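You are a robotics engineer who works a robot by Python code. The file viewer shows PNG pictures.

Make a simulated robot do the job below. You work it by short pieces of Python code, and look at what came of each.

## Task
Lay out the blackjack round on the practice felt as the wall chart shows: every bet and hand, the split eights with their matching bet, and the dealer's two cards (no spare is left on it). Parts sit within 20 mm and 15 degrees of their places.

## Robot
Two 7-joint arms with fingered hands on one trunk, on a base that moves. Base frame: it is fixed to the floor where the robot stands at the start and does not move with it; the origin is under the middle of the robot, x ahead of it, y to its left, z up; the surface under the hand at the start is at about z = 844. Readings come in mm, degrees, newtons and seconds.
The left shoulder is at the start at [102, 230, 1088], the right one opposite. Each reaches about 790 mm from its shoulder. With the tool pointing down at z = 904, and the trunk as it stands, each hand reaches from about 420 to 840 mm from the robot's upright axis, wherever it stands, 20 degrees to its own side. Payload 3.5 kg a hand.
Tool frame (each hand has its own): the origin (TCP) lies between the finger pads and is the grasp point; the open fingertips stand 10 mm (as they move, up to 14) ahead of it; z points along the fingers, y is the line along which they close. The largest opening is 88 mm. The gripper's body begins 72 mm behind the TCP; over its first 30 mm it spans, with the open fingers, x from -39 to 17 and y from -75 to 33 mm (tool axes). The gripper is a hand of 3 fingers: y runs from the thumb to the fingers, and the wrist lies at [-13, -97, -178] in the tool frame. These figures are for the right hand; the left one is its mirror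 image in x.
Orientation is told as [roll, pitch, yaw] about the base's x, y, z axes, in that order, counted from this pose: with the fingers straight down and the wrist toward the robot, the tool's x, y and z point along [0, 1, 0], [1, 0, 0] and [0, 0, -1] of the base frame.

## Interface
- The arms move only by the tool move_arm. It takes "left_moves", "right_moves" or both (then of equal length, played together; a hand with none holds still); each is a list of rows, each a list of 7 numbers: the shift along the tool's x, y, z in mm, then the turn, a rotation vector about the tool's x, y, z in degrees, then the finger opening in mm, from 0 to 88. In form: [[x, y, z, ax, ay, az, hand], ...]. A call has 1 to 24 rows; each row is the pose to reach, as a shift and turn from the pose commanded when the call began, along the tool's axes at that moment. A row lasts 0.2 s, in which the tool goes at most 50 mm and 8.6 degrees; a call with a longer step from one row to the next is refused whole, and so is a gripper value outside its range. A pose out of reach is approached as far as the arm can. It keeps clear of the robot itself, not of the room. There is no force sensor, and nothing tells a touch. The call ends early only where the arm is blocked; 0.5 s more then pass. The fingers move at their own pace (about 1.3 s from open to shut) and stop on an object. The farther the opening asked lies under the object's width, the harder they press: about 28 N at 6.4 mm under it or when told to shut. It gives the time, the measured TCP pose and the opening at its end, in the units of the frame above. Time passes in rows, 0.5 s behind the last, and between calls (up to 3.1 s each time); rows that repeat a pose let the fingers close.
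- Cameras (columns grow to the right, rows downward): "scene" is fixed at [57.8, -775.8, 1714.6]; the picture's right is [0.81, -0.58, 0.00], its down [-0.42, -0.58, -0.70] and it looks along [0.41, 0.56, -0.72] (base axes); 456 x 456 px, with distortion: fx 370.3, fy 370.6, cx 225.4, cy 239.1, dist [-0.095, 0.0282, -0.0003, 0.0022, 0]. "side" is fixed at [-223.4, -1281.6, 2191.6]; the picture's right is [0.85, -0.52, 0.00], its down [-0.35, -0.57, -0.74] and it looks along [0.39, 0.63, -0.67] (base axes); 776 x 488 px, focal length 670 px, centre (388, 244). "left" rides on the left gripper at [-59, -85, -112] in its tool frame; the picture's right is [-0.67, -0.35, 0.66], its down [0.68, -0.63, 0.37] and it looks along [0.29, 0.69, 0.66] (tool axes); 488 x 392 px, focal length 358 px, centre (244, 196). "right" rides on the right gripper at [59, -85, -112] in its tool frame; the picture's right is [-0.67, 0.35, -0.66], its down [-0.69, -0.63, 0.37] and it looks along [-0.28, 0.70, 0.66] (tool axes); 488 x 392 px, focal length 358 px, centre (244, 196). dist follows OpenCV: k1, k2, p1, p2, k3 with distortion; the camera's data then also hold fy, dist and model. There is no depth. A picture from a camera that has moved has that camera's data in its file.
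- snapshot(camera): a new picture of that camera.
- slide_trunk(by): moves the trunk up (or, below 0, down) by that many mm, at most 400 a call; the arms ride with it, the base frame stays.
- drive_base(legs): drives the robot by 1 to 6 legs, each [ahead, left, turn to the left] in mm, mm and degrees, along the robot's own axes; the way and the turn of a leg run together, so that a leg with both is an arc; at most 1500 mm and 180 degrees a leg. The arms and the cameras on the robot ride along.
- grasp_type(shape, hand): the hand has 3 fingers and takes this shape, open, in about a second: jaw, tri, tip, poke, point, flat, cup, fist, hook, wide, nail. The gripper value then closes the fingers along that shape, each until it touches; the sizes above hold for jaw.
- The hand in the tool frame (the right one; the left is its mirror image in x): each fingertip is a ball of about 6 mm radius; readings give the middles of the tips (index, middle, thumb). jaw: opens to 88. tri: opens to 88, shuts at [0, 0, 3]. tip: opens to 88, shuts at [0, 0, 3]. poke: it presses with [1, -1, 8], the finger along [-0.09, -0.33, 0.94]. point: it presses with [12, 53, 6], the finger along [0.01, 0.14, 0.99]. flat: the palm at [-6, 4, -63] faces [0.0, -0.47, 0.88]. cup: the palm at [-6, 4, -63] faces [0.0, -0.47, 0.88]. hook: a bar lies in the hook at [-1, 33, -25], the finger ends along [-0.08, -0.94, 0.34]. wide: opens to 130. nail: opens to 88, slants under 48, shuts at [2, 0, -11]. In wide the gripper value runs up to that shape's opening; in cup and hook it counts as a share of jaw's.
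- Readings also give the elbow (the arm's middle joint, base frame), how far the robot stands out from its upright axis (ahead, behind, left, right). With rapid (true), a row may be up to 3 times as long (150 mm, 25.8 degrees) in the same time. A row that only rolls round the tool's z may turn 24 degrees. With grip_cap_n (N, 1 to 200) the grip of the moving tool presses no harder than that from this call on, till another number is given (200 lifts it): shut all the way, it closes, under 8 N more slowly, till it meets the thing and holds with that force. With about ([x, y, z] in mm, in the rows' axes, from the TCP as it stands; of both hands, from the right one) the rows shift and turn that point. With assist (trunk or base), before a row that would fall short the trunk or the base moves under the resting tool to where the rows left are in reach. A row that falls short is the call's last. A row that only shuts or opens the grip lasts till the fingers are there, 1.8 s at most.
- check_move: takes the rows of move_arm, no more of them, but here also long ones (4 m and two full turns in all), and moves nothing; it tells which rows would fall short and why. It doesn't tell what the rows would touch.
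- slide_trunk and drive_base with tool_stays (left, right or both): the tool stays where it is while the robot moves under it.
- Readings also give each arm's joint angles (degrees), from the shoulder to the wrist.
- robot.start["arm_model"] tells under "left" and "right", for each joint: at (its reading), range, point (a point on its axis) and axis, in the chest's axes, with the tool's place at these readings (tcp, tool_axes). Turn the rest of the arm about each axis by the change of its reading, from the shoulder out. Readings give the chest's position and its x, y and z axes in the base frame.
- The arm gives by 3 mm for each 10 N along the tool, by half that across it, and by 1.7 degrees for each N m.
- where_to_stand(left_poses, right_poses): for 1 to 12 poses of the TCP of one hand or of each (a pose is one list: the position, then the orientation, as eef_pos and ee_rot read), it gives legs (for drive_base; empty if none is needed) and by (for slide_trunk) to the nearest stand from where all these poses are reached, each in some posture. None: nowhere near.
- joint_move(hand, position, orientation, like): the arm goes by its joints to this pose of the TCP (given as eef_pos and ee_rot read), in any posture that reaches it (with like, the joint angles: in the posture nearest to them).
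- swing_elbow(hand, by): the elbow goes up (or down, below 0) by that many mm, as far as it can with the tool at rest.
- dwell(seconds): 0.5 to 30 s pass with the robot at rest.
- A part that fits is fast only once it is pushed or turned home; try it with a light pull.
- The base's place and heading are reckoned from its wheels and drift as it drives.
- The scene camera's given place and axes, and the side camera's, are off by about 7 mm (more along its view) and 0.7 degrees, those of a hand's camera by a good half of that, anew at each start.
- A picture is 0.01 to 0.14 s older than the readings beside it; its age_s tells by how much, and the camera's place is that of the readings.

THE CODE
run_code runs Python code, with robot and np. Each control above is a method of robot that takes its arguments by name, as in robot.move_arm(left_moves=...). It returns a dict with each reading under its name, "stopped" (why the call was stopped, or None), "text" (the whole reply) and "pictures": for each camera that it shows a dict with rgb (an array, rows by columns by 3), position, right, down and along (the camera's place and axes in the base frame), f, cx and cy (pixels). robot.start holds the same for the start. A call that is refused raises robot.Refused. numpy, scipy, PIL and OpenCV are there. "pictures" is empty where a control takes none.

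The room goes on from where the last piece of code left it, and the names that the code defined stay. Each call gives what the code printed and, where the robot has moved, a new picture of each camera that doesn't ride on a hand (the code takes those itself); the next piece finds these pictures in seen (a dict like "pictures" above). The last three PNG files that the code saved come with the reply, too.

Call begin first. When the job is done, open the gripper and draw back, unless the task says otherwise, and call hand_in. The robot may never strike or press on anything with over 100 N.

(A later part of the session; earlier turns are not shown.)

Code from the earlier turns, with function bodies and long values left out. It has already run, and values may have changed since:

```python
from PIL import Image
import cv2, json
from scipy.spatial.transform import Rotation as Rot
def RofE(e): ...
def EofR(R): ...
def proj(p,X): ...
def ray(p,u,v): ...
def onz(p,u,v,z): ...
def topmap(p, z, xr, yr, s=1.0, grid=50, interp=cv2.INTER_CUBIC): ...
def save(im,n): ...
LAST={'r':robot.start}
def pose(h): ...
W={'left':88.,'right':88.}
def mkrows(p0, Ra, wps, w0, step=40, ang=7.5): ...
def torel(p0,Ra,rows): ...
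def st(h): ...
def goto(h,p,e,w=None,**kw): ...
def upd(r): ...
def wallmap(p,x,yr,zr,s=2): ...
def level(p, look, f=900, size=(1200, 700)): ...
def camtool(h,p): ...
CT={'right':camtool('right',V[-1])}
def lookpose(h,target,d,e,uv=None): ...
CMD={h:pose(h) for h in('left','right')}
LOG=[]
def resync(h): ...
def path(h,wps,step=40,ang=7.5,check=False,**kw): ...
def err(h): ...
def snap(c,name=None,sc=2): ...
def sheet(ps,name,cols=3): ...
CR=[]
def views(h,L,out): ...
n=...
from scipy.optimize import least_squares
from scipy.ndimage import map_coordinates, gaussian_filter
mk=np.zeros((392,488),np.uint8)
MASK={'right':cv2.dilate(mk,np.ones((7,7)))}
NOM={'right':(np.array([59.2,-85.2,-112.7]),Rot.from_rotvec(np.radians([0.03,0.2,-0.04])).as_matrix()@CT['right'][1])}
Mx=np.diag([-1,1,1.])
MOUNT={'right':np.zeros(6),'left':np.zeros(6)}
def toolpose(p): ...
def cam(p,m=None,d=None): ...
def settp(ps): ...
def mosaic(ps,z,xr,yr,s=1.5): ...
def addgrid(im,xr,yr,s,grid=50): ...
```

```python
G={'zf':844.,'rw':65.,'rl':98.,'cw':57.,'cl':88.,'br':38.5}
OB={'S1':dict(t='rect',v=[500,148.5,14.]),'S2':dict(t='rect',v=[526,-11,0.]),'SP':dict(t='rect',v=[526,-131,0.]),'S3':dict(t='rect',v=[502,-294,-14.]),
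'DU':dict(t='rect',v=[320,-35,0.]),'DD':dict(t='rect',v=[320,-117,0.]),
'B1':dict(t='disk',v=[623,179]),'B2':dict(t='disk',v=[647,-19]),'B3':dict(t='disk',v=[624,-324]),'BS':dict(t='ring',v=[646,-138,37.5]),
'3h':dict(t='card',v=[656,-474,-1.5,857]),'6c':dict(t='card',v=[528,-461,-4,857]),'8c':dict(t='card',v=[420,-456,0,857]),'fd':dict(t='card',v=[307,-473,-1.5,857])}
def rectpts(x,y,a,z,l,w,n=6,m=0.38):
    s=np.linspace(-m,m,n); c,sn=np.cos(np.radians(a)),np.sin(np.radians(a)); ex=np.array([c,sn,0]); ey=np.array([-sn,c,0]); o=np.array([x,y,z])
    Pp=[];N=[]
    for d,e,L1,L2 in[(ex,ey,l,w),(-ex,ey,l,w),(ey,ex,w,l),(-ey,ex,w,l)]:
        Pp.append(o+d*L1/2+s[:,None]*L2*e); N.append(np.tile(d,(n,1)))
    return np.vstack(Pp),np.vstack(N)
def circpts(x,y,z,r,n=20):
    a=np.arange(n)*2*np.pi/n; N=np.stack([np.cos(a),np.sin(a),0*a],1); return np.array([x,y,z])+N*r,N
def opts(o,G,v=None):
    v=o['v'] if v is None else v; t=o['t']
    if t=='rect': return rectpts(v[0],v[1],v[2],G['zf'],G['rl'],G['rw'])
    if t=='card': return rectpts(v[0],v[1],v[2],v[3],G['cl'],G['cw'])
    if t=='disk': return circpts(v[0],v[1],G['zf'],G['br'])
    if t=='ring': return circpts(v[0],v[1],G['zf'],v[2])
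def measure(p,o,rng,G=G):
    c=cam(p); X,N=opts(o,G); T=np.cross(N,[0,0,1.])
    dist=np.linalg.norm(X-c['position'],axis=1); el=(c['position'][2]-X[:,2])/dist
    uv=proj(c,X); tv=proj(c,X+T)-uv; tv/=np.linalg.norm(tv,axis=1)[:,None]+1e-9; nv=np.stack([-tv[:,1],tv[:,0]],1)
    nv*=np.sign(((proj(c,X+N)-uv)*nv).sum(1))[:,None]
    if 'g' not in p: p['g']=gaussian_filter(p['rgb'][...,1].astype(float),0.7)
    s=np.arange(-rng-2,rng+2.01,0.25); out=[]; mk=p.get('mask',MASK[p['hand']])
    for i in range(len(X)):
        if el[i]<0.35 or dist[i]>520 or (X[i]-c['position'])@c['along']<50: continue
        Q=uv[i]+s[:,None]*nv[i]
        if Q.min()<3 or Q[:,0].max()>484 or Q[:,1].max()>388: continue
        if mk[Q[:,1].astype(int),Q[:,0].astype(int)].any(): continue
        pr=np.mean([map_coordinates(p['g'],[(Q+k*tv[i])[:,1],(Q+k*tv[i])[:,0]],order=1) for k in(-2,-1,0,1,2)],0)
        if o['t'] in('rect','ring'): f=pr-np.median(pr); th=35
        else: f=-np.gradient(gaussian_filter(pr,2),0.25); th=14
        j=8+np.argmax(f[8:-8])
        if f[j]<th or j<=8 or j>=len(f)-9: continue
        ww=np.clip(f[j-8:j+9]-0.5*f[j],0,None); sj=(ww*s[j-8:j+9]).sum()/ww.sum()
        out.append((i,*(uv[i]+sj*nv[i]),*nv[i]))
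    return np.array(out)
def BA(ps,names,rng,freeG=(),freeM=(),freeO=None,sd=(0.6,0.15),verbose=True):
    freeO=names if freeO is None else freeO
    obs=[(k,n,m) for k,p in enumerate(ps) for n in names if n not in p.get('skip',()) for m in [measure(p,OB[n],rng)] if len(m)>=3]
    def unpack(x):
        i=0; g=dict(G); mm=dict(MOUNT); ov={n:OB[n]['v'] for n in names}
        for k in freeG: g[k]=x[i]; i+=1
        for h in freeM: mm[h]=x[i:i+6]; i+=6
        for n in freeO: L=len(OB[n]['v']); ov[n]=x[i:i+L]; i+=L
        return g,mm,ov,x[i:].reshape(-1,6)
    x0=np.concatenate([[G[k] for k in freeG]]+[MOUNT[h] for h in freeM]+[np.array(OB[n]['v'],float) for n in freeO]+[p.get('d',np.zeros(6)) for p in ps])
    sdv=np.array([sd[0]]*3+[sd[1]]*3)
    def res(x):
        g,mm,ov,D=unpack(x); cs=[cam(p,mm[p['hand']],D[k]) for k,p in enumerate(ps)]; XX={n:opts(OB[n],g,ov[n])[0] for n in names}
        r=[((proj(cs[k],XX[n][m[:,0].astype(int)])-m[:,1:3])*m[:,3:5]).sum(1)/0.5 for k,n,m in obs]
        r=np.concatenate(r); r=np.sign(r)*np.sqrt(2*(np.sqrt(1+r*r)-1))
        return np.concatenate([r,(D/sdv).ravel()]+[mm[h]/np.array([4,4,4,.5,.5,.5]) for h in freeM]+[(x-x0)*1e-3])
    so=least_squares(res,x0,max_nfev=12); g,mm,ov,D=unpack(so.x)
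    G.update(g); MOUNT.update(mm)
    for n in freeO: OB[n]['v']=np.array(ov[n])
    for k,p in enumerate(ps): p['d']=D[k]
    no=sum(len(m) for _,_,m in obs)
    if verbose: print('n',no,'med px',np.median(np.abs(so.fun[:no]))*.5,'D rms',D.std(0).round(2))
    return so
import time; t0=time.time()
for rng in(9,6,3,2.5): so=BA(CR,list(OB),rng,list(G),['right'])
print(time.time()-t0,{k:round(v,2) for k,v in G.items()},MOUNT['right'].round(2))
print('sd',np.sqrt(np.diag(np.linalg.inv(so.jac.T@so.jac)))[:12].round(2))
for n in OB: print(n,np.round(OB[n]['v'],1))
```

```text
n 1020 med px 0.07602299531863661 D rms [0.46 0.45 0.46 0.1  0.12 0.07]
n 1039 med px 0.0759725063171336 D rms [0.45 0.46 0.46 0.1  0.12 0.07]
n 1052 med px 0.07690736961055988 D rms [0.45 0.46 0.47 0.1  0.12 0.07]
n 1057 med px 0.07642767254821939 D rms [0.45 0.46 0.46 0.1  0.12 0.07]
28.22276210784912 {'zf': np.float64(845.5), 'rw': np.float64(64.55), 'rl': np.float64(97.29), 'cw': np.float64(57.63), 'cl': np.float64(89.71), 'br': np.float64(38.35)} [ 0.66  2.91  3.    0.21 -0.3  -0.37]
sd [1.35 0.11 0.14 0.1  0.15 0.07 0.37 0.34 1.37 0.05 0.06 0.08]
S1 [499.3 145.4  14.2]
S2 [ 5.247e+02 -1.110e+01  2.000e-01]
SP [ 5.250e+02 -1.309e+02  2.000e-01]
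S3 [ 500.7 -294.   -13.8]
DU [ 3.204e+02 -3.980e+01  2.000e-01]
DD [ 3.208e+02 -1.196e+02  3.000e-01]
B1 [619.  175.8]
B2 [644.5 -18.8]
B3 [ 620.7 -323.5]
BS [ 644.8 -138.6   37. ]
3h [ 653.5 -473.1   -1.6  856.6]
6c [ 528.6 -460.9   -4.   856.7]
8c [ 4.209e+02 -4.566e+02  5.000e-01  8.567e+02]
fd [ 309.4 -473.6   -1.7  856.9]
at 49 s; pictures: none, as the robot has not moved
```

```python
goto('right',[520,-200,960],[0,0,60])
def grip(h,w,n=1,**kw):
    p,R=CMD[h]; return path(h,[(p,R,w)]*n,**kw)
def ov(p,pts=None,sc=2):
    c=cam(p); t,R=toolpose(p); d=p.get('d',np.zeros(6)); t=t+d[:3]; R=Rot.from_rotvec(np.radians(d[3:])).as_matrix()@R
    im=cv2.resize(p['rgb'],None,fx=sc,fy=sc,interpolation=cv2.INTER_CUBIC)
    for q in p['tips']:
        X=t+R@q; uv=(proj(c,X)+.5)*sc-.5; r=6*358.1/((X-c['position'])@c['along'])*sc
        cv2.circle(im,tuple(np.round(uv).astype(int).tolist()),int(round(r)),(0,255,0),1)
    return im
TP=[]
for w in(70,58,48,39,25):
    grip('right',w); p=snap('right'); TP.append(p); print(w,p['w'],p['tips'].tolist())
sheet([ov(p)[300:784,200:760] for p in TP],'sheet')
```

```text
70 70.2 [[4.6, 40.6, 2.5], [-9.3, 41.4, 2.0], [0.3, -42.3, 3.2]]
58 58.3 [[4.6, 34.3, 3.8], [-8.4, 34.9, 2.7], [0.5, -34.7, 3.3]]
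48 47.1 [[5.1, 29.4, 3.0], [-9.0, 30.7, 2.5], [-0.3, -29.5, 2.5]]
39 39.3 [[6.2, 24.5, 3.2], [-9.6, 25.5, 2.8], [-0.3, -26.6, 1.6]]
25 25.0 [[5.0, 17.8, 2.9], [-8.4, 18.2, 2.7], [0.0, -18.3, 2.4]]
at 57 s; pictures: scene, side, sheet.png
```

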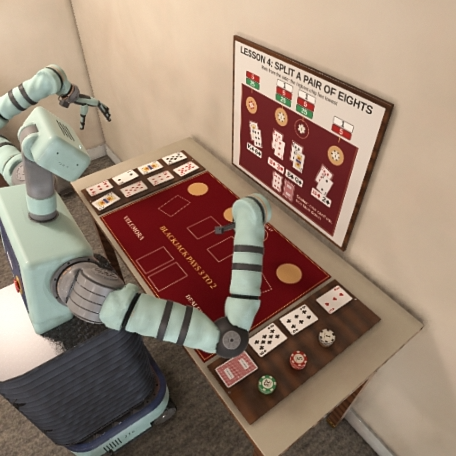

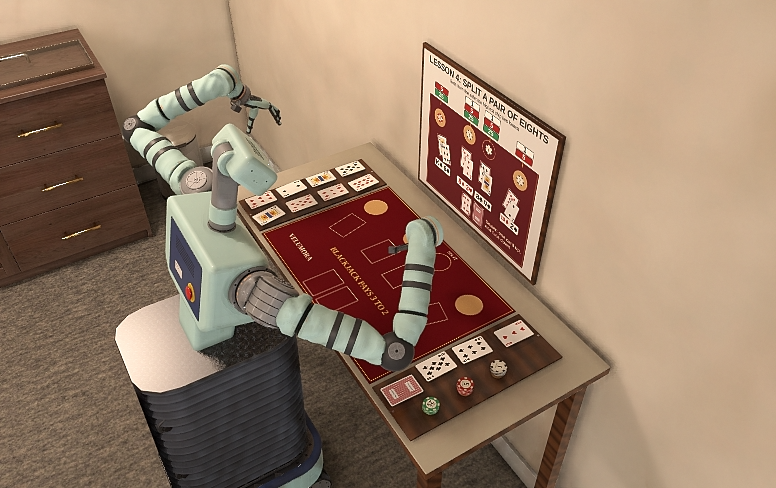

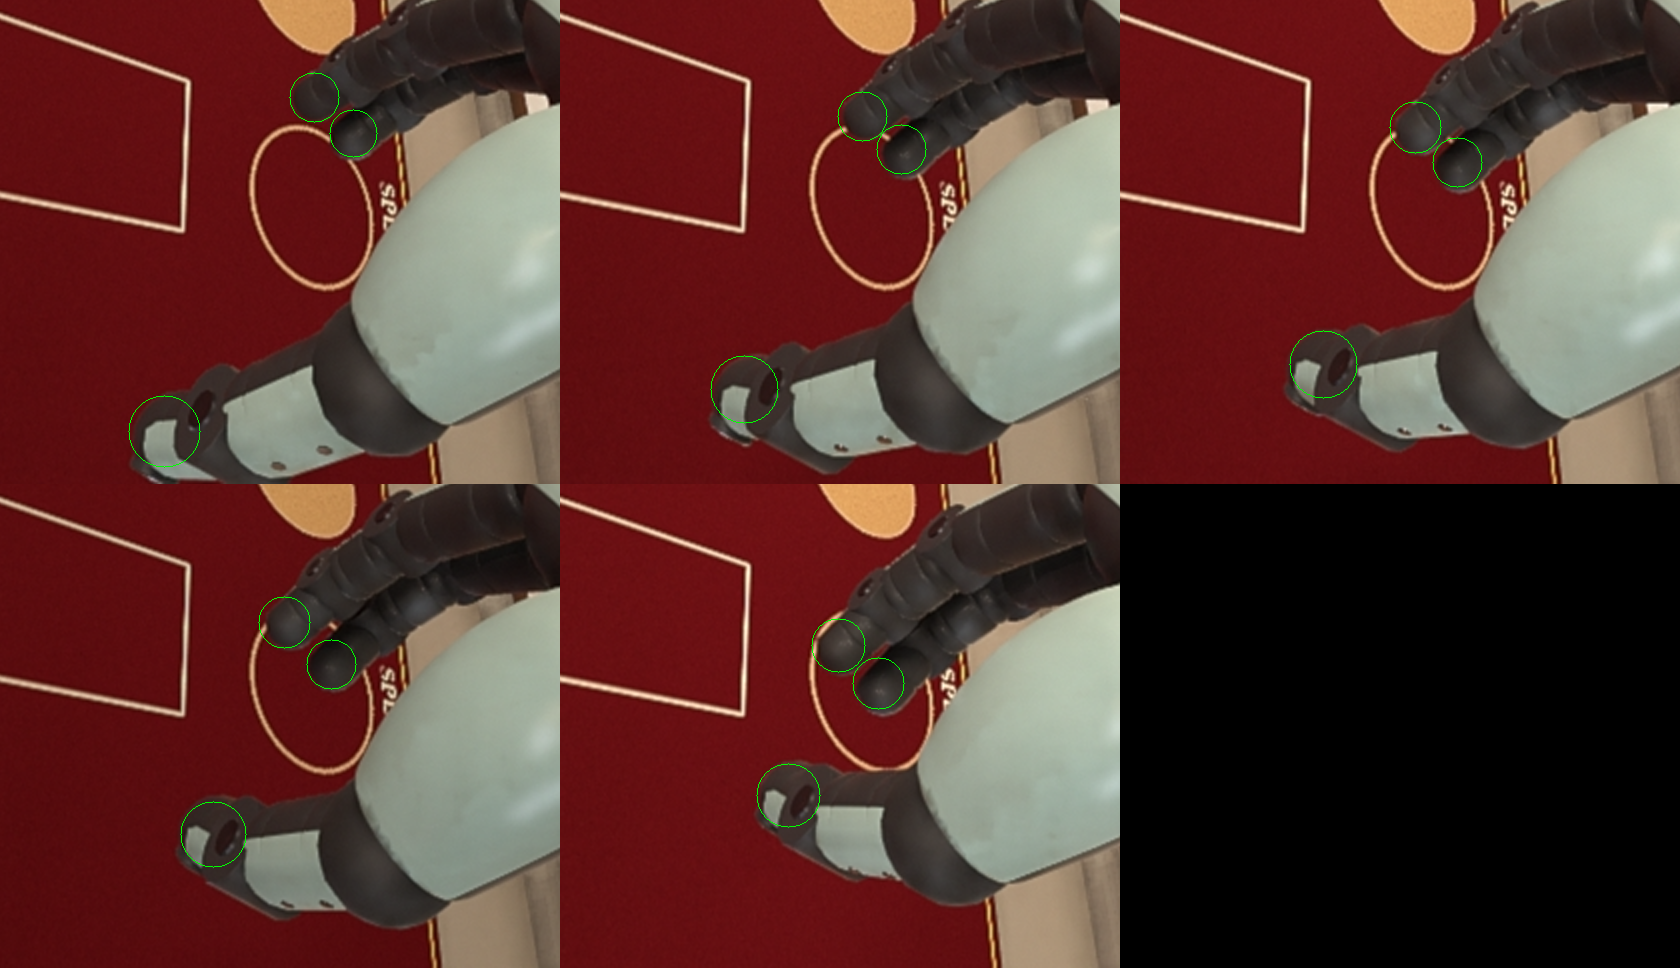

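```python
def handmask(p):
    h=p['hand']; c=cam(p); t,R=toolpose(p); m=MASK['right'].copy()
    uv=proj(c,t+p['tips']@R.T)
    if h=='left': uv[:,0]=487-uv[:,0]
    I=lambda a:tuple(np.round(a).astype(int).tolist())
    cv2.line(m,I(uv[0]),I(uv[0]+[25,-28]),1,36); cv2.line(m,I(uv[0]+[25,-28]),(370,145),1,44); cv2.line(m,I(uv[1]),(370,170),1,40)
    cv2.line(m,I(uv[2]+[8,0]),(290,315),1,70); cv2.circle(m,(320,280),58,1,-1)
    return m if h=='right' else m[:,::-1].copy()
OFF={'right':(np.array([-0.8,-0.1,0.9]),np.radians([0.166,-0.03,-0.08])),'left':(np.zeros(3),np.zeros(3))}
def shot(h,name=None):
    p=snap(h,name); p['tp']=(p['cmd'][0]+OFF[h][0],Rot.from_rotvec(OFF[h][1]).as_matrix()@p['cmd'][1]); p['mask']=handmask(p); return p
def locate(p,names,sd=(1.5,0.2),rngs=(6,2.5),freeO=()):
    for rng in rngs: so=BA([p],names,rng,freeO=list(freeO),sd=sd,verbose=False)
    return so
def go(h,p,e,w=None,**kw):   # in true (reading) coordinates
    R=RofE(e) if np.size(e)==3 else e
    return goto(h,np.array(p,float)-OFF[h][0],Rot.from_rotvec(-OFF[h][1]).as_matrix()@R,w,**kw)
FELT=['S1','S2','SP','S3','DU','DD','B1','B2','B3','BS']
go('right',[550,-175,900],[0,0,60],58); st('right')
go('right',[550,-175,862],[0,0,60],58,step=15); st('right')
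TO=[]
for z in(858,856,855,854,853,852,851):
    go('right',[550,-175,z],[0,0,60]); p=shot('right'); locate(p,FELT); TO.append(p)
    print(z,'read',p['read'][0],'vis',(p['tp'][0]+p['d'][:3]).round(2),p['d'][3:].round(2),p['tips'][:,2],p['w'])
go('right',[550,-175,880],[0,0,60],step=15)
sheet([ov(TO[0]),ov(TO[-1])],'sheet',2)
```

```text
right [551.4, -175.2, 899.4] [0.2, -0.1, 59.9] w 55.0 j [56.3, 46.8, -14.8, 102.6, 108.6, -106.8, 18.9] elb [311.0, -411.6, 934.0]
right [552.1, -174.4, 862.0] [0.1, -0.1, 59.9] w 55.9 j [51.8, 44.2, -14.8, 102.2, 103.4, -103.5, 14.3] elb [298.7, -408.0, 907.9]
858 read [ 554.5 -176.9  859.6] vis [ 552.17 -176.47  859.19] [-0.03 -0.14 -0.1 ] [2.2 2.9 1.7] 55.9
STOPPED: stopped in row 1 (right hand): the arm was blocked; the commanded pose is now the measured one
!! off [ 2.  -2.5  5.7] time_s: 60.5
left_eef_pos: [379.5, 442.5, 1082.5]
left_ee_rot: [0.0, 0.1, 0.0]
left_width: 87.8
left_shape: jaw
left_fingertips: [[-4.2, 49.2, 2.3], [8.9, 49.9, 2.3], [0.0, -49.5, 0.8]]
left_joint angles: [119.9, 132.5, -78.1, 122.3, 131.5, -91.5, 45.9]
left_elbow: [25.5, 517.8, 1144.4]
right_eef_pos: [552.8, -177.4, 860.8]
right_ee_rot: [-0.3, 0.1, 59.8]
right_width: 55.9
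right_shape: jaw
right_f
Traceback (most recent call last):
  File "code17", line 24, in <module>
    go('right',[550,-175,z],[0,0,60]); p=shot('right'); locate(p,FELT); TO.append(p)
    ~~^^^^^^^^^^^^^^^^^^^^^^^^^^^^^^^
  File "code17", line 18, in go
    return goto(h,np.array(p,float)-OFF[h][0],Rot.from_rotvec(-OFF[h][1]).as_matrix()@R,w,**kw)
  File "code3", line 41, in goto
    return path(h,[(p,R,W[h] if w is None else w)],**kw)
  File "code12", line 17, in path
    print('!! off',t-p0,r['text'][:400]); resync(h); raise RuntimeError('move fell short')
                                                     ^^^^^^^^^^^^^^^^^^^^^^^^^^^^^^^^^^^^^
RuntimeError: move fell short
at 60 s; pictures: scene, side
```

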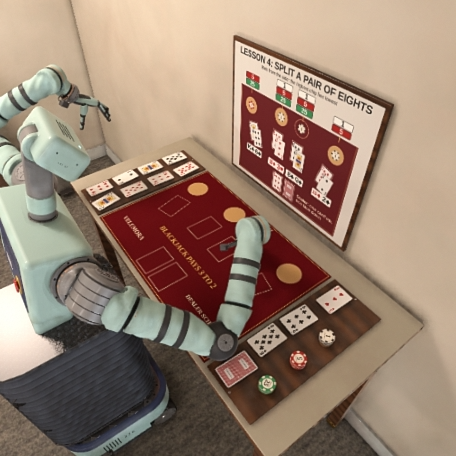

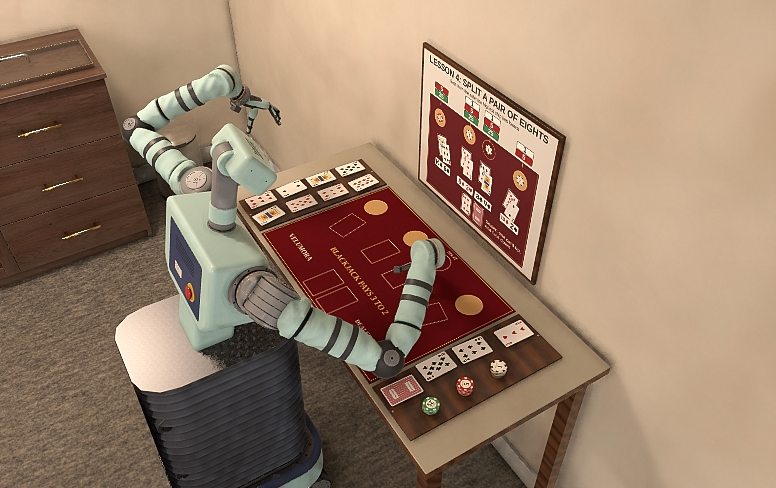

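```python
print(LAST['r']['text'])
OFF['right']=(np.zeros(3),np.zeros(3)); OFF0=(np.array([-0.8,-0.1,0.9]),np.radians([0.166,-0.03,-0.08]))
go('right',[550,-175,940],[0,0,60],step=20); st('right'); print(err('right'))
r=upd(robot.swing_elbow(hand='right',by=200)); st('right'); print(err('right'))
```

```text
time_s: 60.5
left_eef_pos: [379.5, 442.5, 1082.5]
left_ee_rot: [0.0, 0.1, 0.0]
left_width: 87.8
left_shape: jaw
left_fingertips: [[-4.2, 49.2, 2.3], [8.9, 49.9, 2.3], [0.0, -49.5, 0.8]]
left_joint angles: [119.9, 132.5, -78.1, 122.3, 131.5, -91.5, 45.9]
left_elbow: [25.5, 517.8, 1144.4]
right_eef_pos: [552.8, -177.4, 860.8]
right_ee_rot: [-0.3, 0.1, 59.8]
right_width: 55.9
right_shape: jaw
right_fingertips: [[5.2, 35.6, 2.2], [-9.3, 34.3, 2.9], [0.9, -35.9, 1.7]]
right_joint angles: [52.4, 46.8, -17.6, 102.0, 103.1, -99.6, 13.0]
right_elbow: [293.9, -414.5, 918.0]
right joints allow a turn about the tool's z of: [100.0, -80.0]
trunk travel left (down, up): [-151.0, 304.0]
robot x, y, heading: [3.0, 1.9, 0.0]
stands out: [597.0, 234.0, 587.0, 492.0]
chest position: [46.3, 0.3, 1067.6]
chest axes: [[0.9699, -0.0001, -0.2436], [0.0, 1.0, -0.0006], [0.2436, 0.0006, 0.9699]]
stopped in row 1 (right hand): the arm was blocked; the commanded pose is now the measured one
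right [551.1, -175.5, 938.9] [-0.3, 0.1, 59.8] w 55.9 j [62.6, 53.0, -19.5, 102.7, 113.8, -104.1, 21.4] elb [318.7, -423.0, 972.2]
(array([ 1.1, -0.5, -1.1]), array([-0.24, -0.21, -0.2 ]))
right [551.4, -175.5, 938.9] [0.1, -0.1, 59.9] w 56.3 j [110.0, 77.2, -94.6, 103.7, 130.2, -49.4, -6.7] elb [296.4, -453.2, 1169.8]
(array([ 1.4, -0.5, -1.1]), array([ 0.14,  0.04, -0.1 ]))
at 63 s; pictures: scene, side
```

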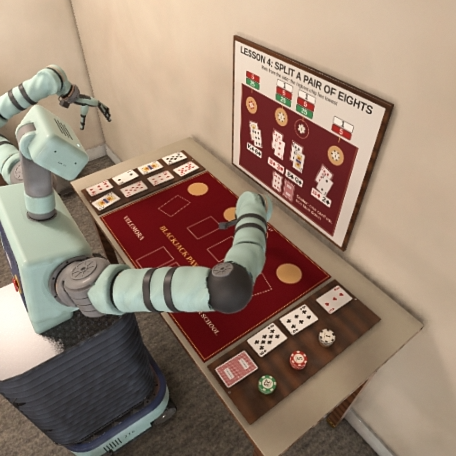

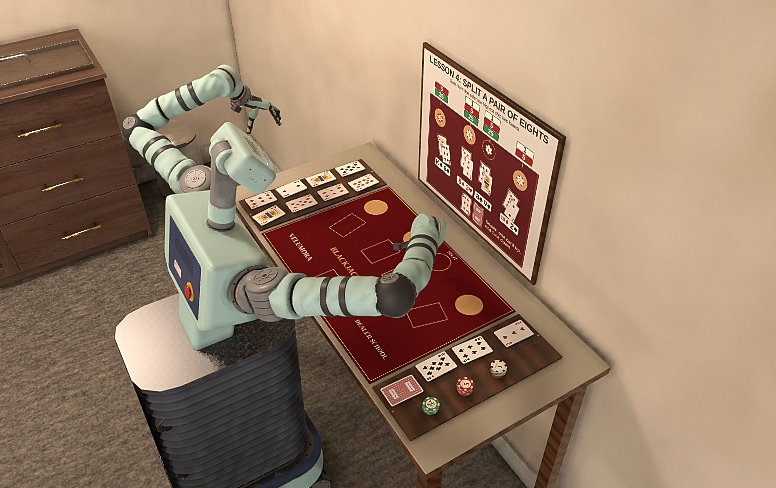

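```python
RES={'left':[],'right':[]}
def resync(h):
    CMD[h]=pose(h); RES[h]=[]; OFF[h]=(np.zeros(3),np.zeros(3))
def note_res(h):
    t,R=pose(h); p0,Ra=CMD[h]
    RES[h].append(np.r_[t-p0,Rot.from_matrix(R@Ra.T).as_rotvec()])
def reoff(h):
    if RES[h]:
        m=np.sum(RES[h][-20:],0)/(len(RES[h][-20:])+1); OFF[h]=(m[:3],m[3:])
_path=path
def path(h,wps,check=False,**kw):
    r=_path(h,wps,check=check,**kw)
    if not check:
        note_res(h)
        if LAST['r'][h+'_elbow'][2]<985: print('LOW ELBOW',h,LAST['r'][h+'_elbow'])
    return r
def elbow_ok(h,need=1060):
    z=LAST['r'][h+'_elbow'][2]
    if z<need:
        upd(robot.swing_elbow(hand=h,by=float(need+50-z))); print('elbow',z,'->',LAST['r'][h+'_elbow'][2],err(h))
r=upd(robot.slide_trunk(by=80)); print(r['text'])
resync('left');resync('right')
```

```text
time_s: 65.0
left_eef_pos: [382.2, 442.4, 1159.3]
left_ee_rot: [-0.1, 0.1, 0.0]
left_width: 87.8
left_shape: jaw
left_fingertips: [[-4.2, 49.2, 2.3], [8.9, 49.9, 2.3], [0.0, -49.5, 0.8]]
left_joint angles: [66.1, 132.3, -47.9, 117.7, 134.0, -65.9, 31.9]
left_elbow: [-3.4, 487.5, 1311.7]
right_eef_pos: [551.2, -175.5, 1018.0]
right_ee_rot: [-0.1, 0.2, 60.0]
right_width: 56.3
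right_shape: jaw
right_fingertips: [[5.2, 35.6, 2.2], [-8.4, 34.7, 2.6], [0.9, -35.9, 1.7]]
right_joint angles: [80.3, 66.9, -61.4, 94.4, 121.6, -68.8, 1.3]
right_elbow: [286.9, -444.7, 1175.0]
trunk travel left (down, up): [-231.0, 224.0]
robot x, y, heading: [3.0, 1.8, 0.0]
stands out: [595.0, 230.0, 559.0, 512.0]
chest position: [13.2, 0.3, 1154.4]
chest axes: [[0.9908, -0.0001, -0.1352], [0.0, 1.0, -0.0005], [0.1352, 0.0005, 0.9908]]
at 65 s; pictures: scene, side
```

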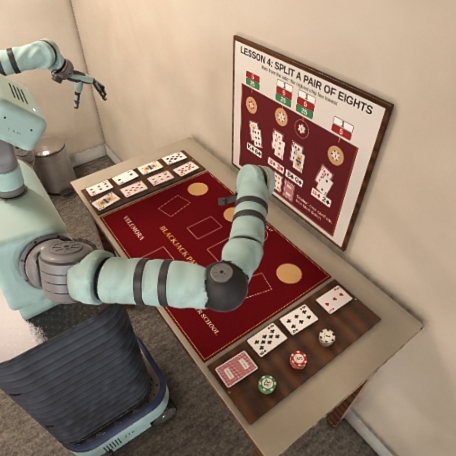

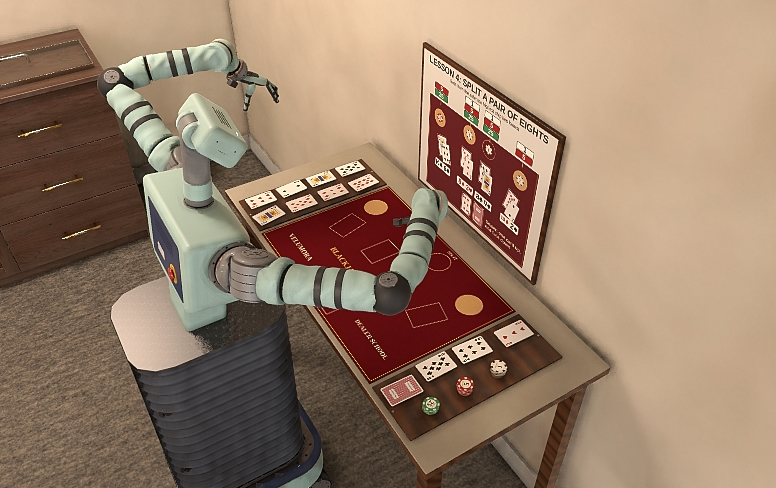

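```python
go('right',[550,-175,940],[0,0,60]); st('right'); elbow_ok('right')
go('right',[550,-175,890],[0,0,60],step=25); st('right'); elbow_ok('right',1030); reoff('right')
go('right',[550,-175,862],[0,0,60],step=15); st('right')
TO=[]
for z in(858,856,855,854,853,852):
    go('right',[550,-175,z],[0,0,60]); p=shot('right'); locate(p,FELT); TO.append(p)
    print(z,'read',p['read'][0],'vis',(p['tp'][0]+p['d'][:3]).round(2),p['d'][3:].round(2),p['tips'][:,2],p['w'],LAST['r']['right_elbow'][2])
go('right',[550,-175,880],[0,0,60],step=15)
sheet([ov(TO[0]),ov(TO[-1])],'sheet',2)
```

```text
right [550.2, -174.2, 938.8] [0.2, -0.1, 59.9] w 56.3 j [71.5, 63.8, -62.2, 94.1, 113.2, -60.3, -3.2] elb [288.5, -445.7, 1136.7]
right [549.5, -173.1, 892.3] [0.1, -0.1, 59.9] w 56.3 j [66.7, 60.9, -62.9, 92.1, 108.3, -55.8, -6.4] elb [287.6, -444.4, 1108.1]
right [548.9, -174.4, 861.6] [0.1, -0.1, 59.9] w 56.3 j [63.8, 59.0, -63.1, 90.0, 106.1, -53.3, -9.1] elb [285.2, -440.2, 1093.2]
858 read [ 548.8 -173.1  858.9] vis [ 547.81 -173.81  858.85] [ 0.2  -0.04  0.02] [2.2 2.6 1.7] 56.3 1090.9
856 read [ 548.4 -174.4  854.6] vis [ 547.83 -173.99  856.98] [ 0.17 -0.04  0.01] [2.2 2.6 1.7] 56.3 1090.5
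855 read [ 548.7 -174.7  854.1] vis [ 548.05 -174.26  856.36] [ 0.19 -0.04  0.01] [2.2 2.6 1.7] 56.3 1087.0
854 read [ 548.1 -173.6  854. ] vis [ 547.7  -174.12  854.8 ] [ 0.16 -0.03  0.  ] [2.2 2.6 1.7] 56.3 1088.8
853 read [ 548.1 -175.5  853.7] vis [ 547.91 -174.22  854.12] [ 0.2  -0.06  0.  ] [2.2 2.6 1.7] 56.3 1086.8
852 read [ 548.3 -175.6  853.6] vis [ 547.97 -174.33  853.97] [ 0.25 -0.13 -0.02] [2.2 2.6 1.7] 56.2 1086.8
at 72 s; pictures: scene, side, sheet.png
```

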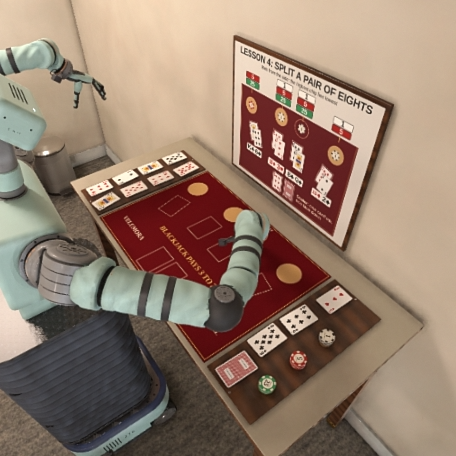

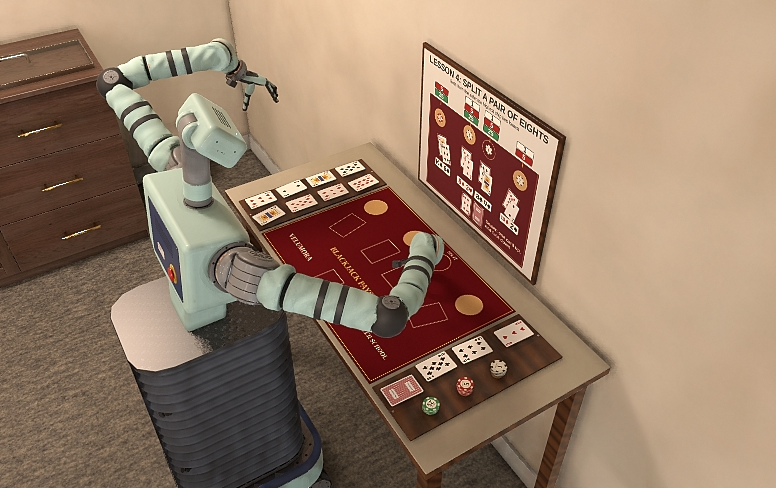

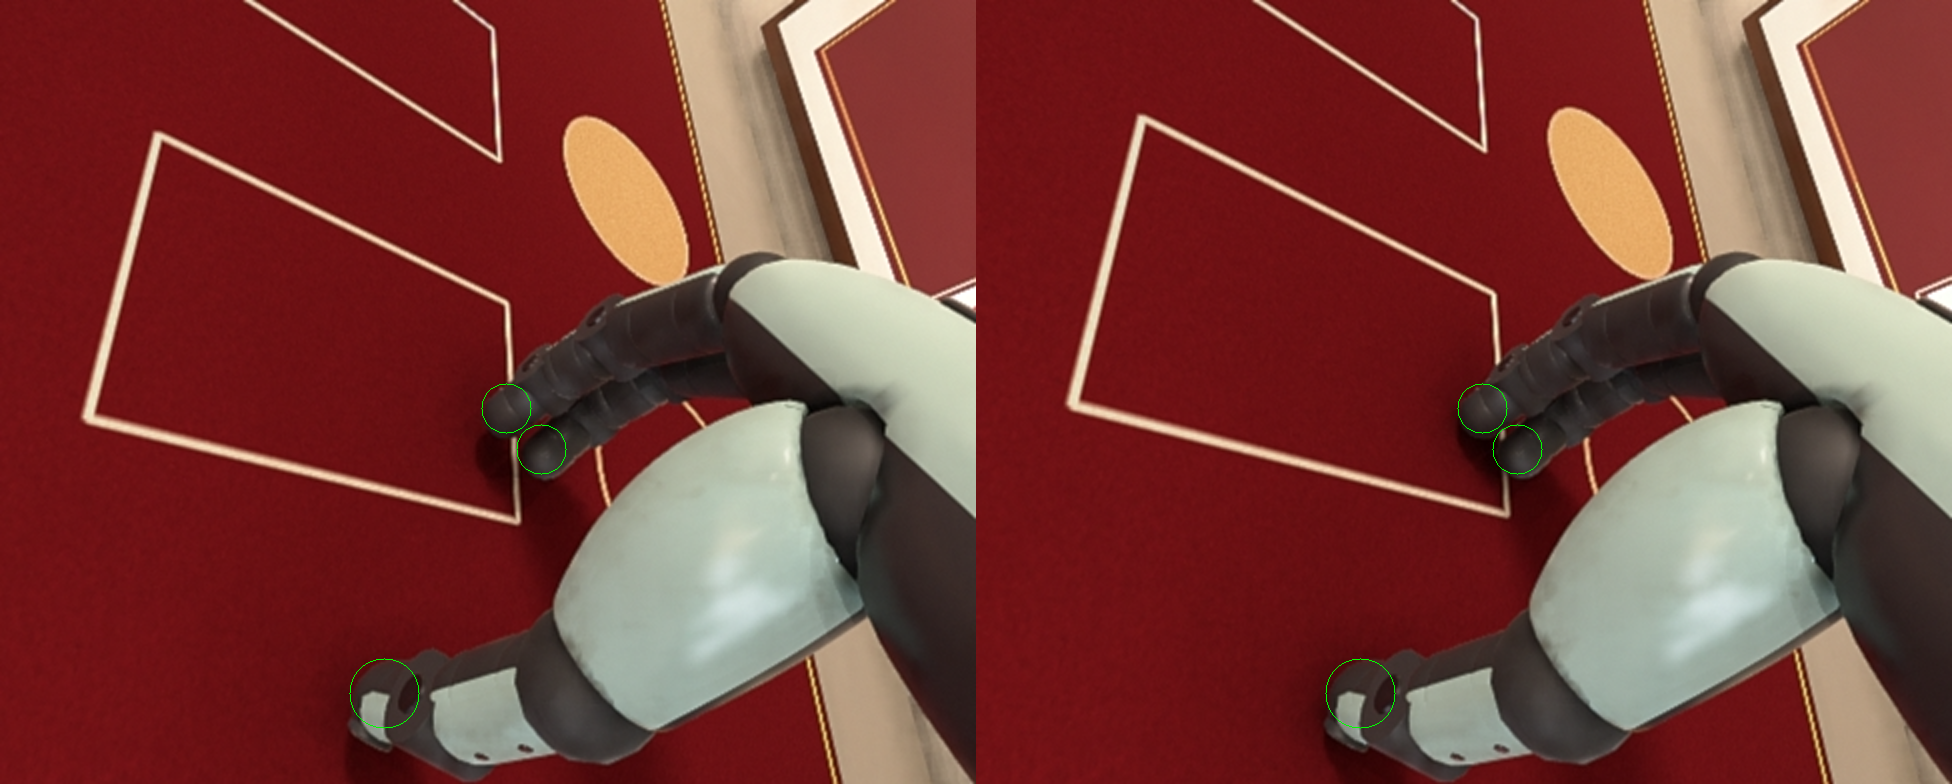

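```python
def patch(p,x,y,z,R=24,s=4):
    c=cam(p); g=np.arange(-R,R+1e-6,1/s); Y,X=np.meshgrid(y-g,x-g)
    Pt=np.stack([X,Y,np.full_like(X,z)],-1); uv=proj(c,Pt).astype(np.float32)
    im=cv2.remap(p['rgb'],uv[...,0],uv[...,1],cv2.INTER_CUBIC)
    ok=cv2.remap((1-p.get('mask',MASK[p['hand']])).astype(np.uint8),uv[...,0],uv[...,1],cv2.INTER_NEAREST)>0
    return im,ok,np.hypot(X-x,Y-y)
def sweep(ps,x,y,zs,r=17):
    sc=[]
    for z in zs:
        A=[]
        for p in ps:
            im,ok,rr=patch(p,x,y,z,20,2); m=rr<r
            if ok[m].mean()<0.97: continue
            a=gaussian_filter(im[...,1].astype(float),1)[m]; A.append((a-a.mean())/a.std())
        A=np.array(A); n=len(A); sc.append(((A@A.T/A.shape[1]).sum()-n)/(n*(n-1)) if n>1 else 0)
    i=int(np.argmax(sc)); return zs[i],sc[i],n
ST={}
ims=[]
for n,(x,y) in {'g':(344,-546),'r':(447,-547),'w':(546,-547)}.items():
    z,s,k=sweep(CR[:6],x,y,np.arange(855,880,0.1)); print(n,z,s,k); ST[n]=[x,y,z]
    for p in CR[:6]:
        im,ok,rr=patch(p,x,y,z,30,4); im=im.copy(); cv2.circle(im,(120,120),78,(0,255,255),1); ims.append(im)
sheet(ims,'sheet',6)
```

```text
g 869.8000000000034 0.9800618495385542 2
r 876.4000000000049 0.9895017806963448 4
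w 869.7000000000033 0.9777574367186469 4
at 72 s; pictures: sheet.png
```

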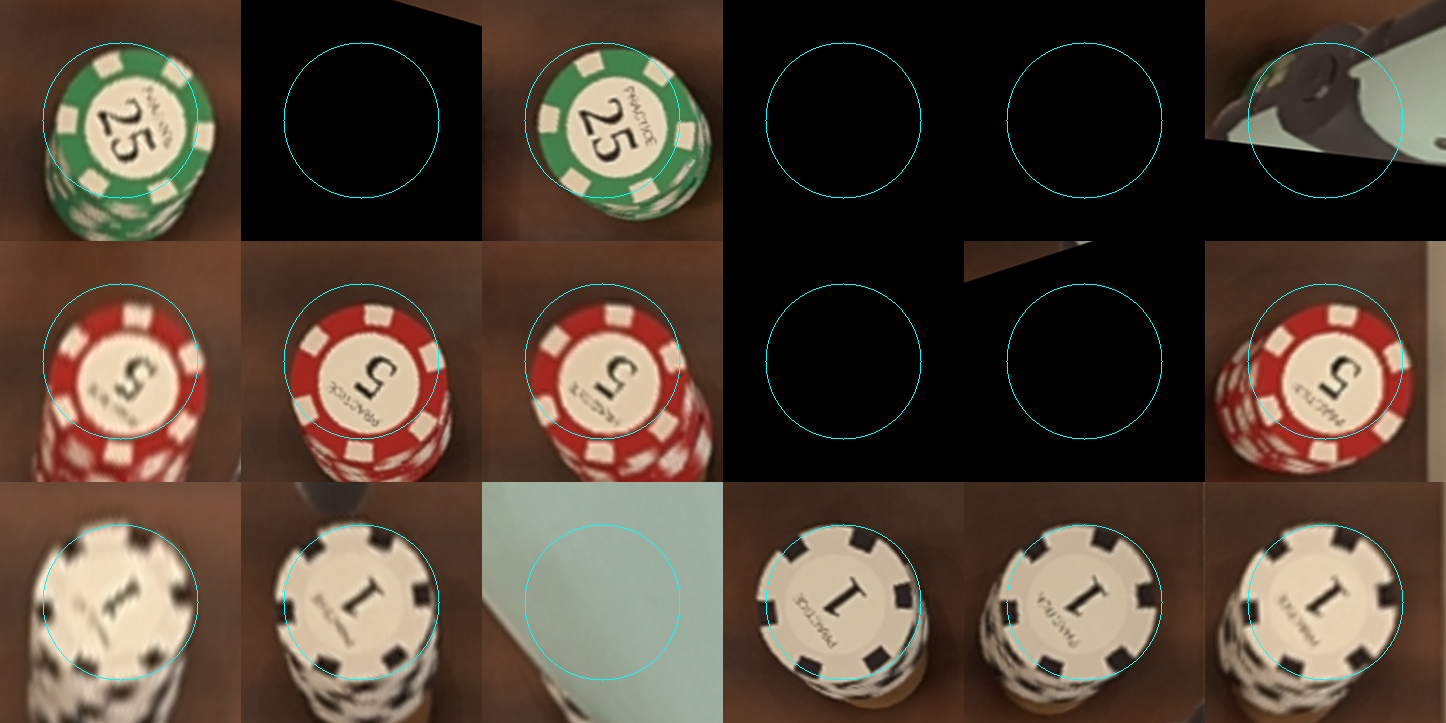

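```python
AM=robot.start['arm_model']
def fk(h,q):
    m=AM[h]; R=np.eye(3); t=np.zeros(3); pts=[]
    for i in range(7):
        a=np.array(m['axis'][i]); p=np.array(m['point'][i]); pts.append(R@p+t)
        Ri=cv2.Rodrigues(a/np.linalg.norm(a)*np.radians(q[i]-m['at'][i]))[0]
        t=t+R@(p-Ri@p); R=R@Ri
    return R@np.array(m['tcp'])+t, R@np.array(m['tool_axes']).T, pts
def chest():
    r=LAST['r']; return np.array(r['chest position']),np.array(r['chest axes']).T
cp,cR=chest(); t,R,pts=fk('right',LAST['r']['right_joint angles']); print(cp+cR@t,EofR(cR@R),[(cp+cR@p).round() for p in pts]); st('right')
for nm,L in {'3h+90':[[653,-473,860,0,0,88],[490,-35,854,0,0,90]],'3h-90':[[653,-473,860,0,0,-92],[490,-35,854,0,0,-90]],
 '6c':[[529,-461,860,0,0,86],[465,115,854,0,0,104]],'8c':[[421,-457,860,0,0,90],[525,-131,854,0,0,90]],'fd':[[309,-474,860,0,0,88],[321,-120,854,0,0,90]],
 'chips':[[343,-549,872,0,0,0],[442,-549,879,0,0,0],[547,-545,872,0,0,0],[619,176,856,0,0,50],[645,-19,856,0,0,30]]}.items():
    r=robot.where_to_stand(right_poses=L); print(nm,r['text'])
for nm,L in {'10d':[[655,315,860,0,0,-86],[501,-294,854,0,0,-104]],'2s':[[425,410,860,0,0,-88],[463,-310,854,0,0,-104]],'6h':[[315,410,860,0,0,-90],[320,-40,854,0,0,-90]],
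 'Qs':[[305,320,860,0,0,-80],[490,-155,854,0,0,-90]],'Kc':[[535,410,860,0,0,-90],[499,145,854,0,0,-76]],'8d':[[422,325,860,0,0,-90],[525,-11,854,0,0,-90]]}.items():
    r=robot.where_to_stand(left_poses=L); print(nm,r['text'])
```

```text
[ 546.70780465 -171.89084208  884.1393189 ] [-0.08045642 -0.23440393 59.994261  ] [array([  49., -170., 1152.]), array([  69., -234., 1161.]), array([ 127., -301., 1145.]), array([ 285., -438., 1104.]), array([ 370., -396., 1087.]), array([ 509., -263., 1062.]), array([ 525., -234., 1018.])]
right [549.0, -174.3, 879.9] [0.1, -0.1, 59.9] w 56.4 j [65.3, 60.1, -62.6, 91.3, 107.4, -55.1, -7.5] elb [284.5, -442.9, 1101.4]
3h+90 legs: [[150.0, -75.0, 0.0]]
by: -100.0
3h-90 legs: [[75.0, 0.0, 0.0]]
by: -100.0
6c legs: [[75.0, 0.0, 0.0]]
by: -100.0
8c legs: []
by: -100.0
fd legs: []
by: 0.0
chips legs: [[75.0, 75.0, 0.0]]
by: -100.0
10d legs: [[150.0, -75.0, 0.0]]
by: -100.0
2s legs: [[150.0, -75.0, 0.0]]
by: -100.0
6h legs: []
by: 0.0
Qs legs: []
by: -200.0
Kc legs: [[75.0, 75.0, 0.0]]
by: 0.0
8d legs: []
by: -100.0
at 72 s; pictures: scene, side
```

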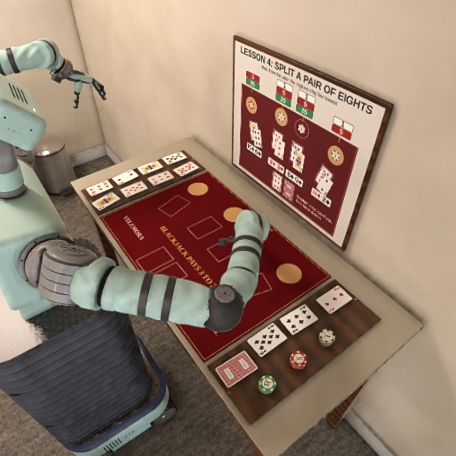

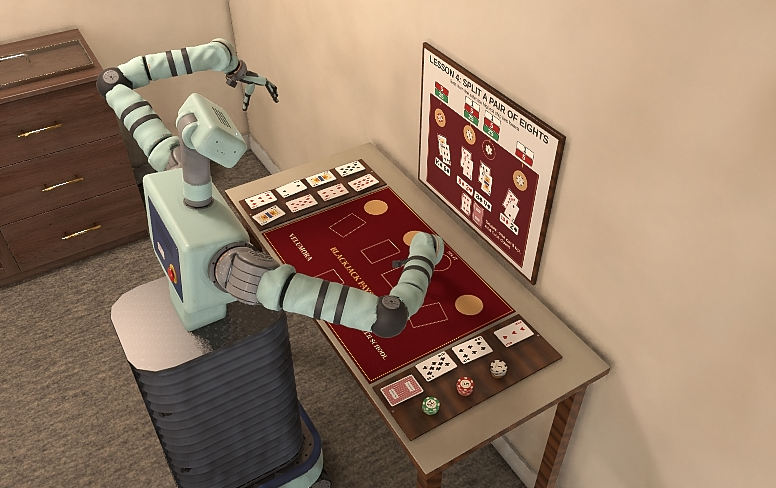

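```python
def chestat(tr,bx=3,by=0):
    a=np.radians(14.1-tr*6.35/80); return np.array([bx+42.6-tr*32.4/80,by,1067.2+tr*87.2/80]),Rot.from_rotvec([0,a,0]).as_matrix()
def ik(h,p,e,ch,q0,ez=1050,we=0.02):
    cp,cR=ch; Rt=cR.T@RofE(e); pt=cR.T@(np.array(p,float)-cp); rg=np.array(AM[h]['range']); lo,hi=rg[:,0]+4,rg[:,1]-4; lo[3]=15
    def res(q):
        t,R,pts=fk(h,q); el=(cp+cR@pts[3])[2]
        return np.r_[t-pt,cv2.Rodrigues(R@Rt.T)[0].ravel()*200,min(0,el-ez)*we,(q-q0)*0.002]
    so=least_squares(res,np.clip(q0,lo+.1,hi-.1),bounds=(lo,hi),max_nfev=60); q=so.x
    return np.linalg.norm(so.fun[:6]),q,(cp+cR@fk(h,q)[2][3])
QR=np.array([63.8,59.0,-63.1,90.0,106.1,-53.3,-9.1]); QL=np.array([63.8,59.0,-63.1,90.0,106.1,-53.3,-9.1])
TG={'g':[343,-549,872,0,0,0],'g30':[343,-549,872,0,0,30],'r':[442,-549,879,0,0,0],'w':[547,-545,872,0,0,0],'B1':[619,176,856,0,0,40],'B2':[645,-19,856,0,0,30],'BS':[645,-139,856,0,0,20],'B3':[621,-323,856,0,0,0],
'3h':[653,-473,860,0,0,88],'3h-':[653,-473,860,0,0,-92],'6c':[529,-461,860,0,0,86],'8c':[421,-457,860,0,0,90],'fd':[309,-474,860,0,0,88],'S2b':[490,-35,854,0,0,90],'S1b':[465,115,854,0,0,104],'SP':[525,-131,854,0,0,90],'DD':[321,-120,854,0,0,90]}
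for tr in(0,-40):
  print('trunk',tr)
  for n,T in TG.items():
    s=''
    for by in(-300,-200,-100,0,100):
        e_,q,el=ik('right',T[:3],T[3:],chestat(tr,3,by),QR); s+=f' | {by}: '+(f'q4={q[3]:.0f} ez={el[2]:.0f}' if e_<1 else f'X{e_:.0f}')
    print(n,s)
```

```text
trunk 0
g  | -300: X72 | -200: X26 | -100: q4=133 ez=1050 | 0: q4=114 ez=1047 | 100: q4=91 ez=1177
g30  | -300: X31 | -200: q4=139 ez=1049 | -100: q4=122 ez=1048 | 0: q4=103 ez=1168 | 100: q4=72 ez=1083
r  | -300: X2 | -200: q4=133 ez=1049 | -100: q4=119 ez=1049 | 0: q4=100 ez=1049 | 100: q4=75 ez=1049
w  | -300: q4=119 ez=1061 | -200: q4=113 ez=1047 | -100: q4=101 ez=1050 | 0: q4=82 ez=1050 | 100: q4=54 ez=1050
B1  | -300: X158 | -200: X87 | -100: X28 | 0: q4=48 ez=1052 | 100: q4=73 ez=1050
B2  | -300: X45 | -200: q4=29 ez=1062 | -100: q4=64 ez=1050 | 0: q4=79 ez=1050 | 100: q4=87 ez=1050
BS  | -300: q4=40 ez=1051 | -200: q4=69 ez=1050 | -100: q4=83 ez=1050 | 0: q4=90 ez=1050 | 100: q4=89 ez=1050
B3  | -300: q4=88 ez=1050 | -200: q4=97 ez=1050 | -100: q4=100 ez=1050 | 0: q4=96 ez=1049 | 100: q4=86 ez=1050
3h  | -300: q4=48 ez=1049 | -200: q4=37 ez=1046 | -100: X12 | 0: X44 | 100: X84
3h-  | -300: q4=47 ez=1123 | -200: q4=58 ez=1111 | -100: q4=58 ez=1050 | 0: q4=49 ez=1050 | 100: X1
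6c  | -300: q4=97 ez=1050 | -200: q4=92 ez=1050 | -100: q4=79 ez=1049 | 0: q4=58 ez=1047 | 100: X11
8c  | -300: q4=123 ez=1050 | -200: q4=117 ez=1051 | -100: q4=104 ez=1054 | 0: q4=86 ez=1058 | 100: X4
fd  | -300: X17 | -200: q4=138 ez=1196 | -100: q4=125 ez=1178 | 0: q4=104 ez=1119 | 100: X10
S2b  | -300: q4=45 ez=1064 | -200: q4=76 ez=1050 | -100: q4=93 ez=1050 | 0: q4=103 ez=1050 | 100: q4=106 ez=1050
S1b  | -300: X73 | -200: X11 | -100: q4=62 ez=1056 | 0: q4=85 ez=1050 | 100: q4=98 ez=1050
SP  | -300: q4=63 ez=1055 | -200: q4=82 ez=1050 | -100: q4=93 ez=1050 | 0: q4=96 ez=1050 | 100: q4=93 ez=1050
DD  | -300: q4=108 ez=1050 | -200: q4=126 ez=1050 | -100: q4=139 ez=1050 | 0: X9 | 100: q4=139 ez=1050
trunk -40
g  | -300: X64 | -200: X34 | -100: q4=135 ez=1048 | 0: q4=115 ez=1046 | 100: q4=90 ez=1049
g30  | -300: X41 | -200: X3 | -100: q4=124 ez=1047 | 0: q4=102 ez=1049 | 100: q4=73 ez=1049
r  | -300: X13 | -200: q4=134 ez=1049 | -100: q4=120 ez=1049 | 0: q4=102 ez=1048 | 100: q4=77 ez=1049
w  | -300: q4=123 ez=1050 | -200: q4=117 ez=1050 | -100: q4=104 ez=1052 | 0: q4=85 ez=1050 | 100: q4=58 ez=1045
B1  | -300: X145 | -200: X75 | -100: X16 | 0: q4=56 ez=1050 | 100: q4=79 ez=1050
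B2  | -300: X34 | -200: q4=43 ez=1050 | -100: q4=71 ez=1050 | 0: q4=86 ez=1050 | 100: q4=92 ez=1050
BS  | -300: q4=50 ez=1050 | -200: q4=75 ez=1050 | -100: q4=89 ez=1050 | 0: q4=95 ez=1050 | 100: q4=95 ez=1050
B3  | -300: q4=93 ez=1050 | -200: q4=102 ez=1050 | -100: q4=105 ez=1050 | 0: q4=102 ez=1050 | 100: q4=91 ez=1049
3h  | -300: q4=58 ez=1048 | -200: q4=50 ez=1039 | -100: q4=15 ez=1031 | 0: X34 | 100: X75
3h-  | -300: q4=57 ez=1130 | -200: q4=66 ez=1120 | -100: q4=66 ez=1048 | 0: q4=58 ez=1050 | 100: q4=37 ez=1050
6c  | -300: q4=102 ez=1050 | -200: q4=97 ez=1050 | -100: q4=85 ez=1050 | 0: q4=64 ez=1004 | 100: X3
8c  | -300: q4=127 ez=1050 | -200: q4=121 ez=1058 | -100: q4=107 ez=1067 | 0: X5 | 100: X22
fd  | -300: X31 | -200: q4=138 ez=1049 | -100: q4=123 ez=1048 | 0: X12 | 100: X23
S2b  | -300: q4=53 ez=1050 | -200: q4=81 ez=1050 | -100: q4=98 ez=1050 | 0: q4=108 ez=1050 | 100: q4=111 ez=1050
S1b  | -300: X62 | -200: X1 | -100: q4=68 ez=1050 | 0: q4=90 ez=1050 | 100: q4=104 ez=1050
SP  | -300: q4=70 ez=1050 | -200: q4=88 ez=1050 | -100: q4=98 ez=1050 | 0: q4=102 ez=1050 | 100: q4=99 ez=1050
DD  | -300: q4=112 ez=1050 | -200: q4=130 ez=1050 | -100: X4 | 0: X23 | 100: q4=140 ez=1102
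at 72 s; pictures: none, as the robot has not moved
```

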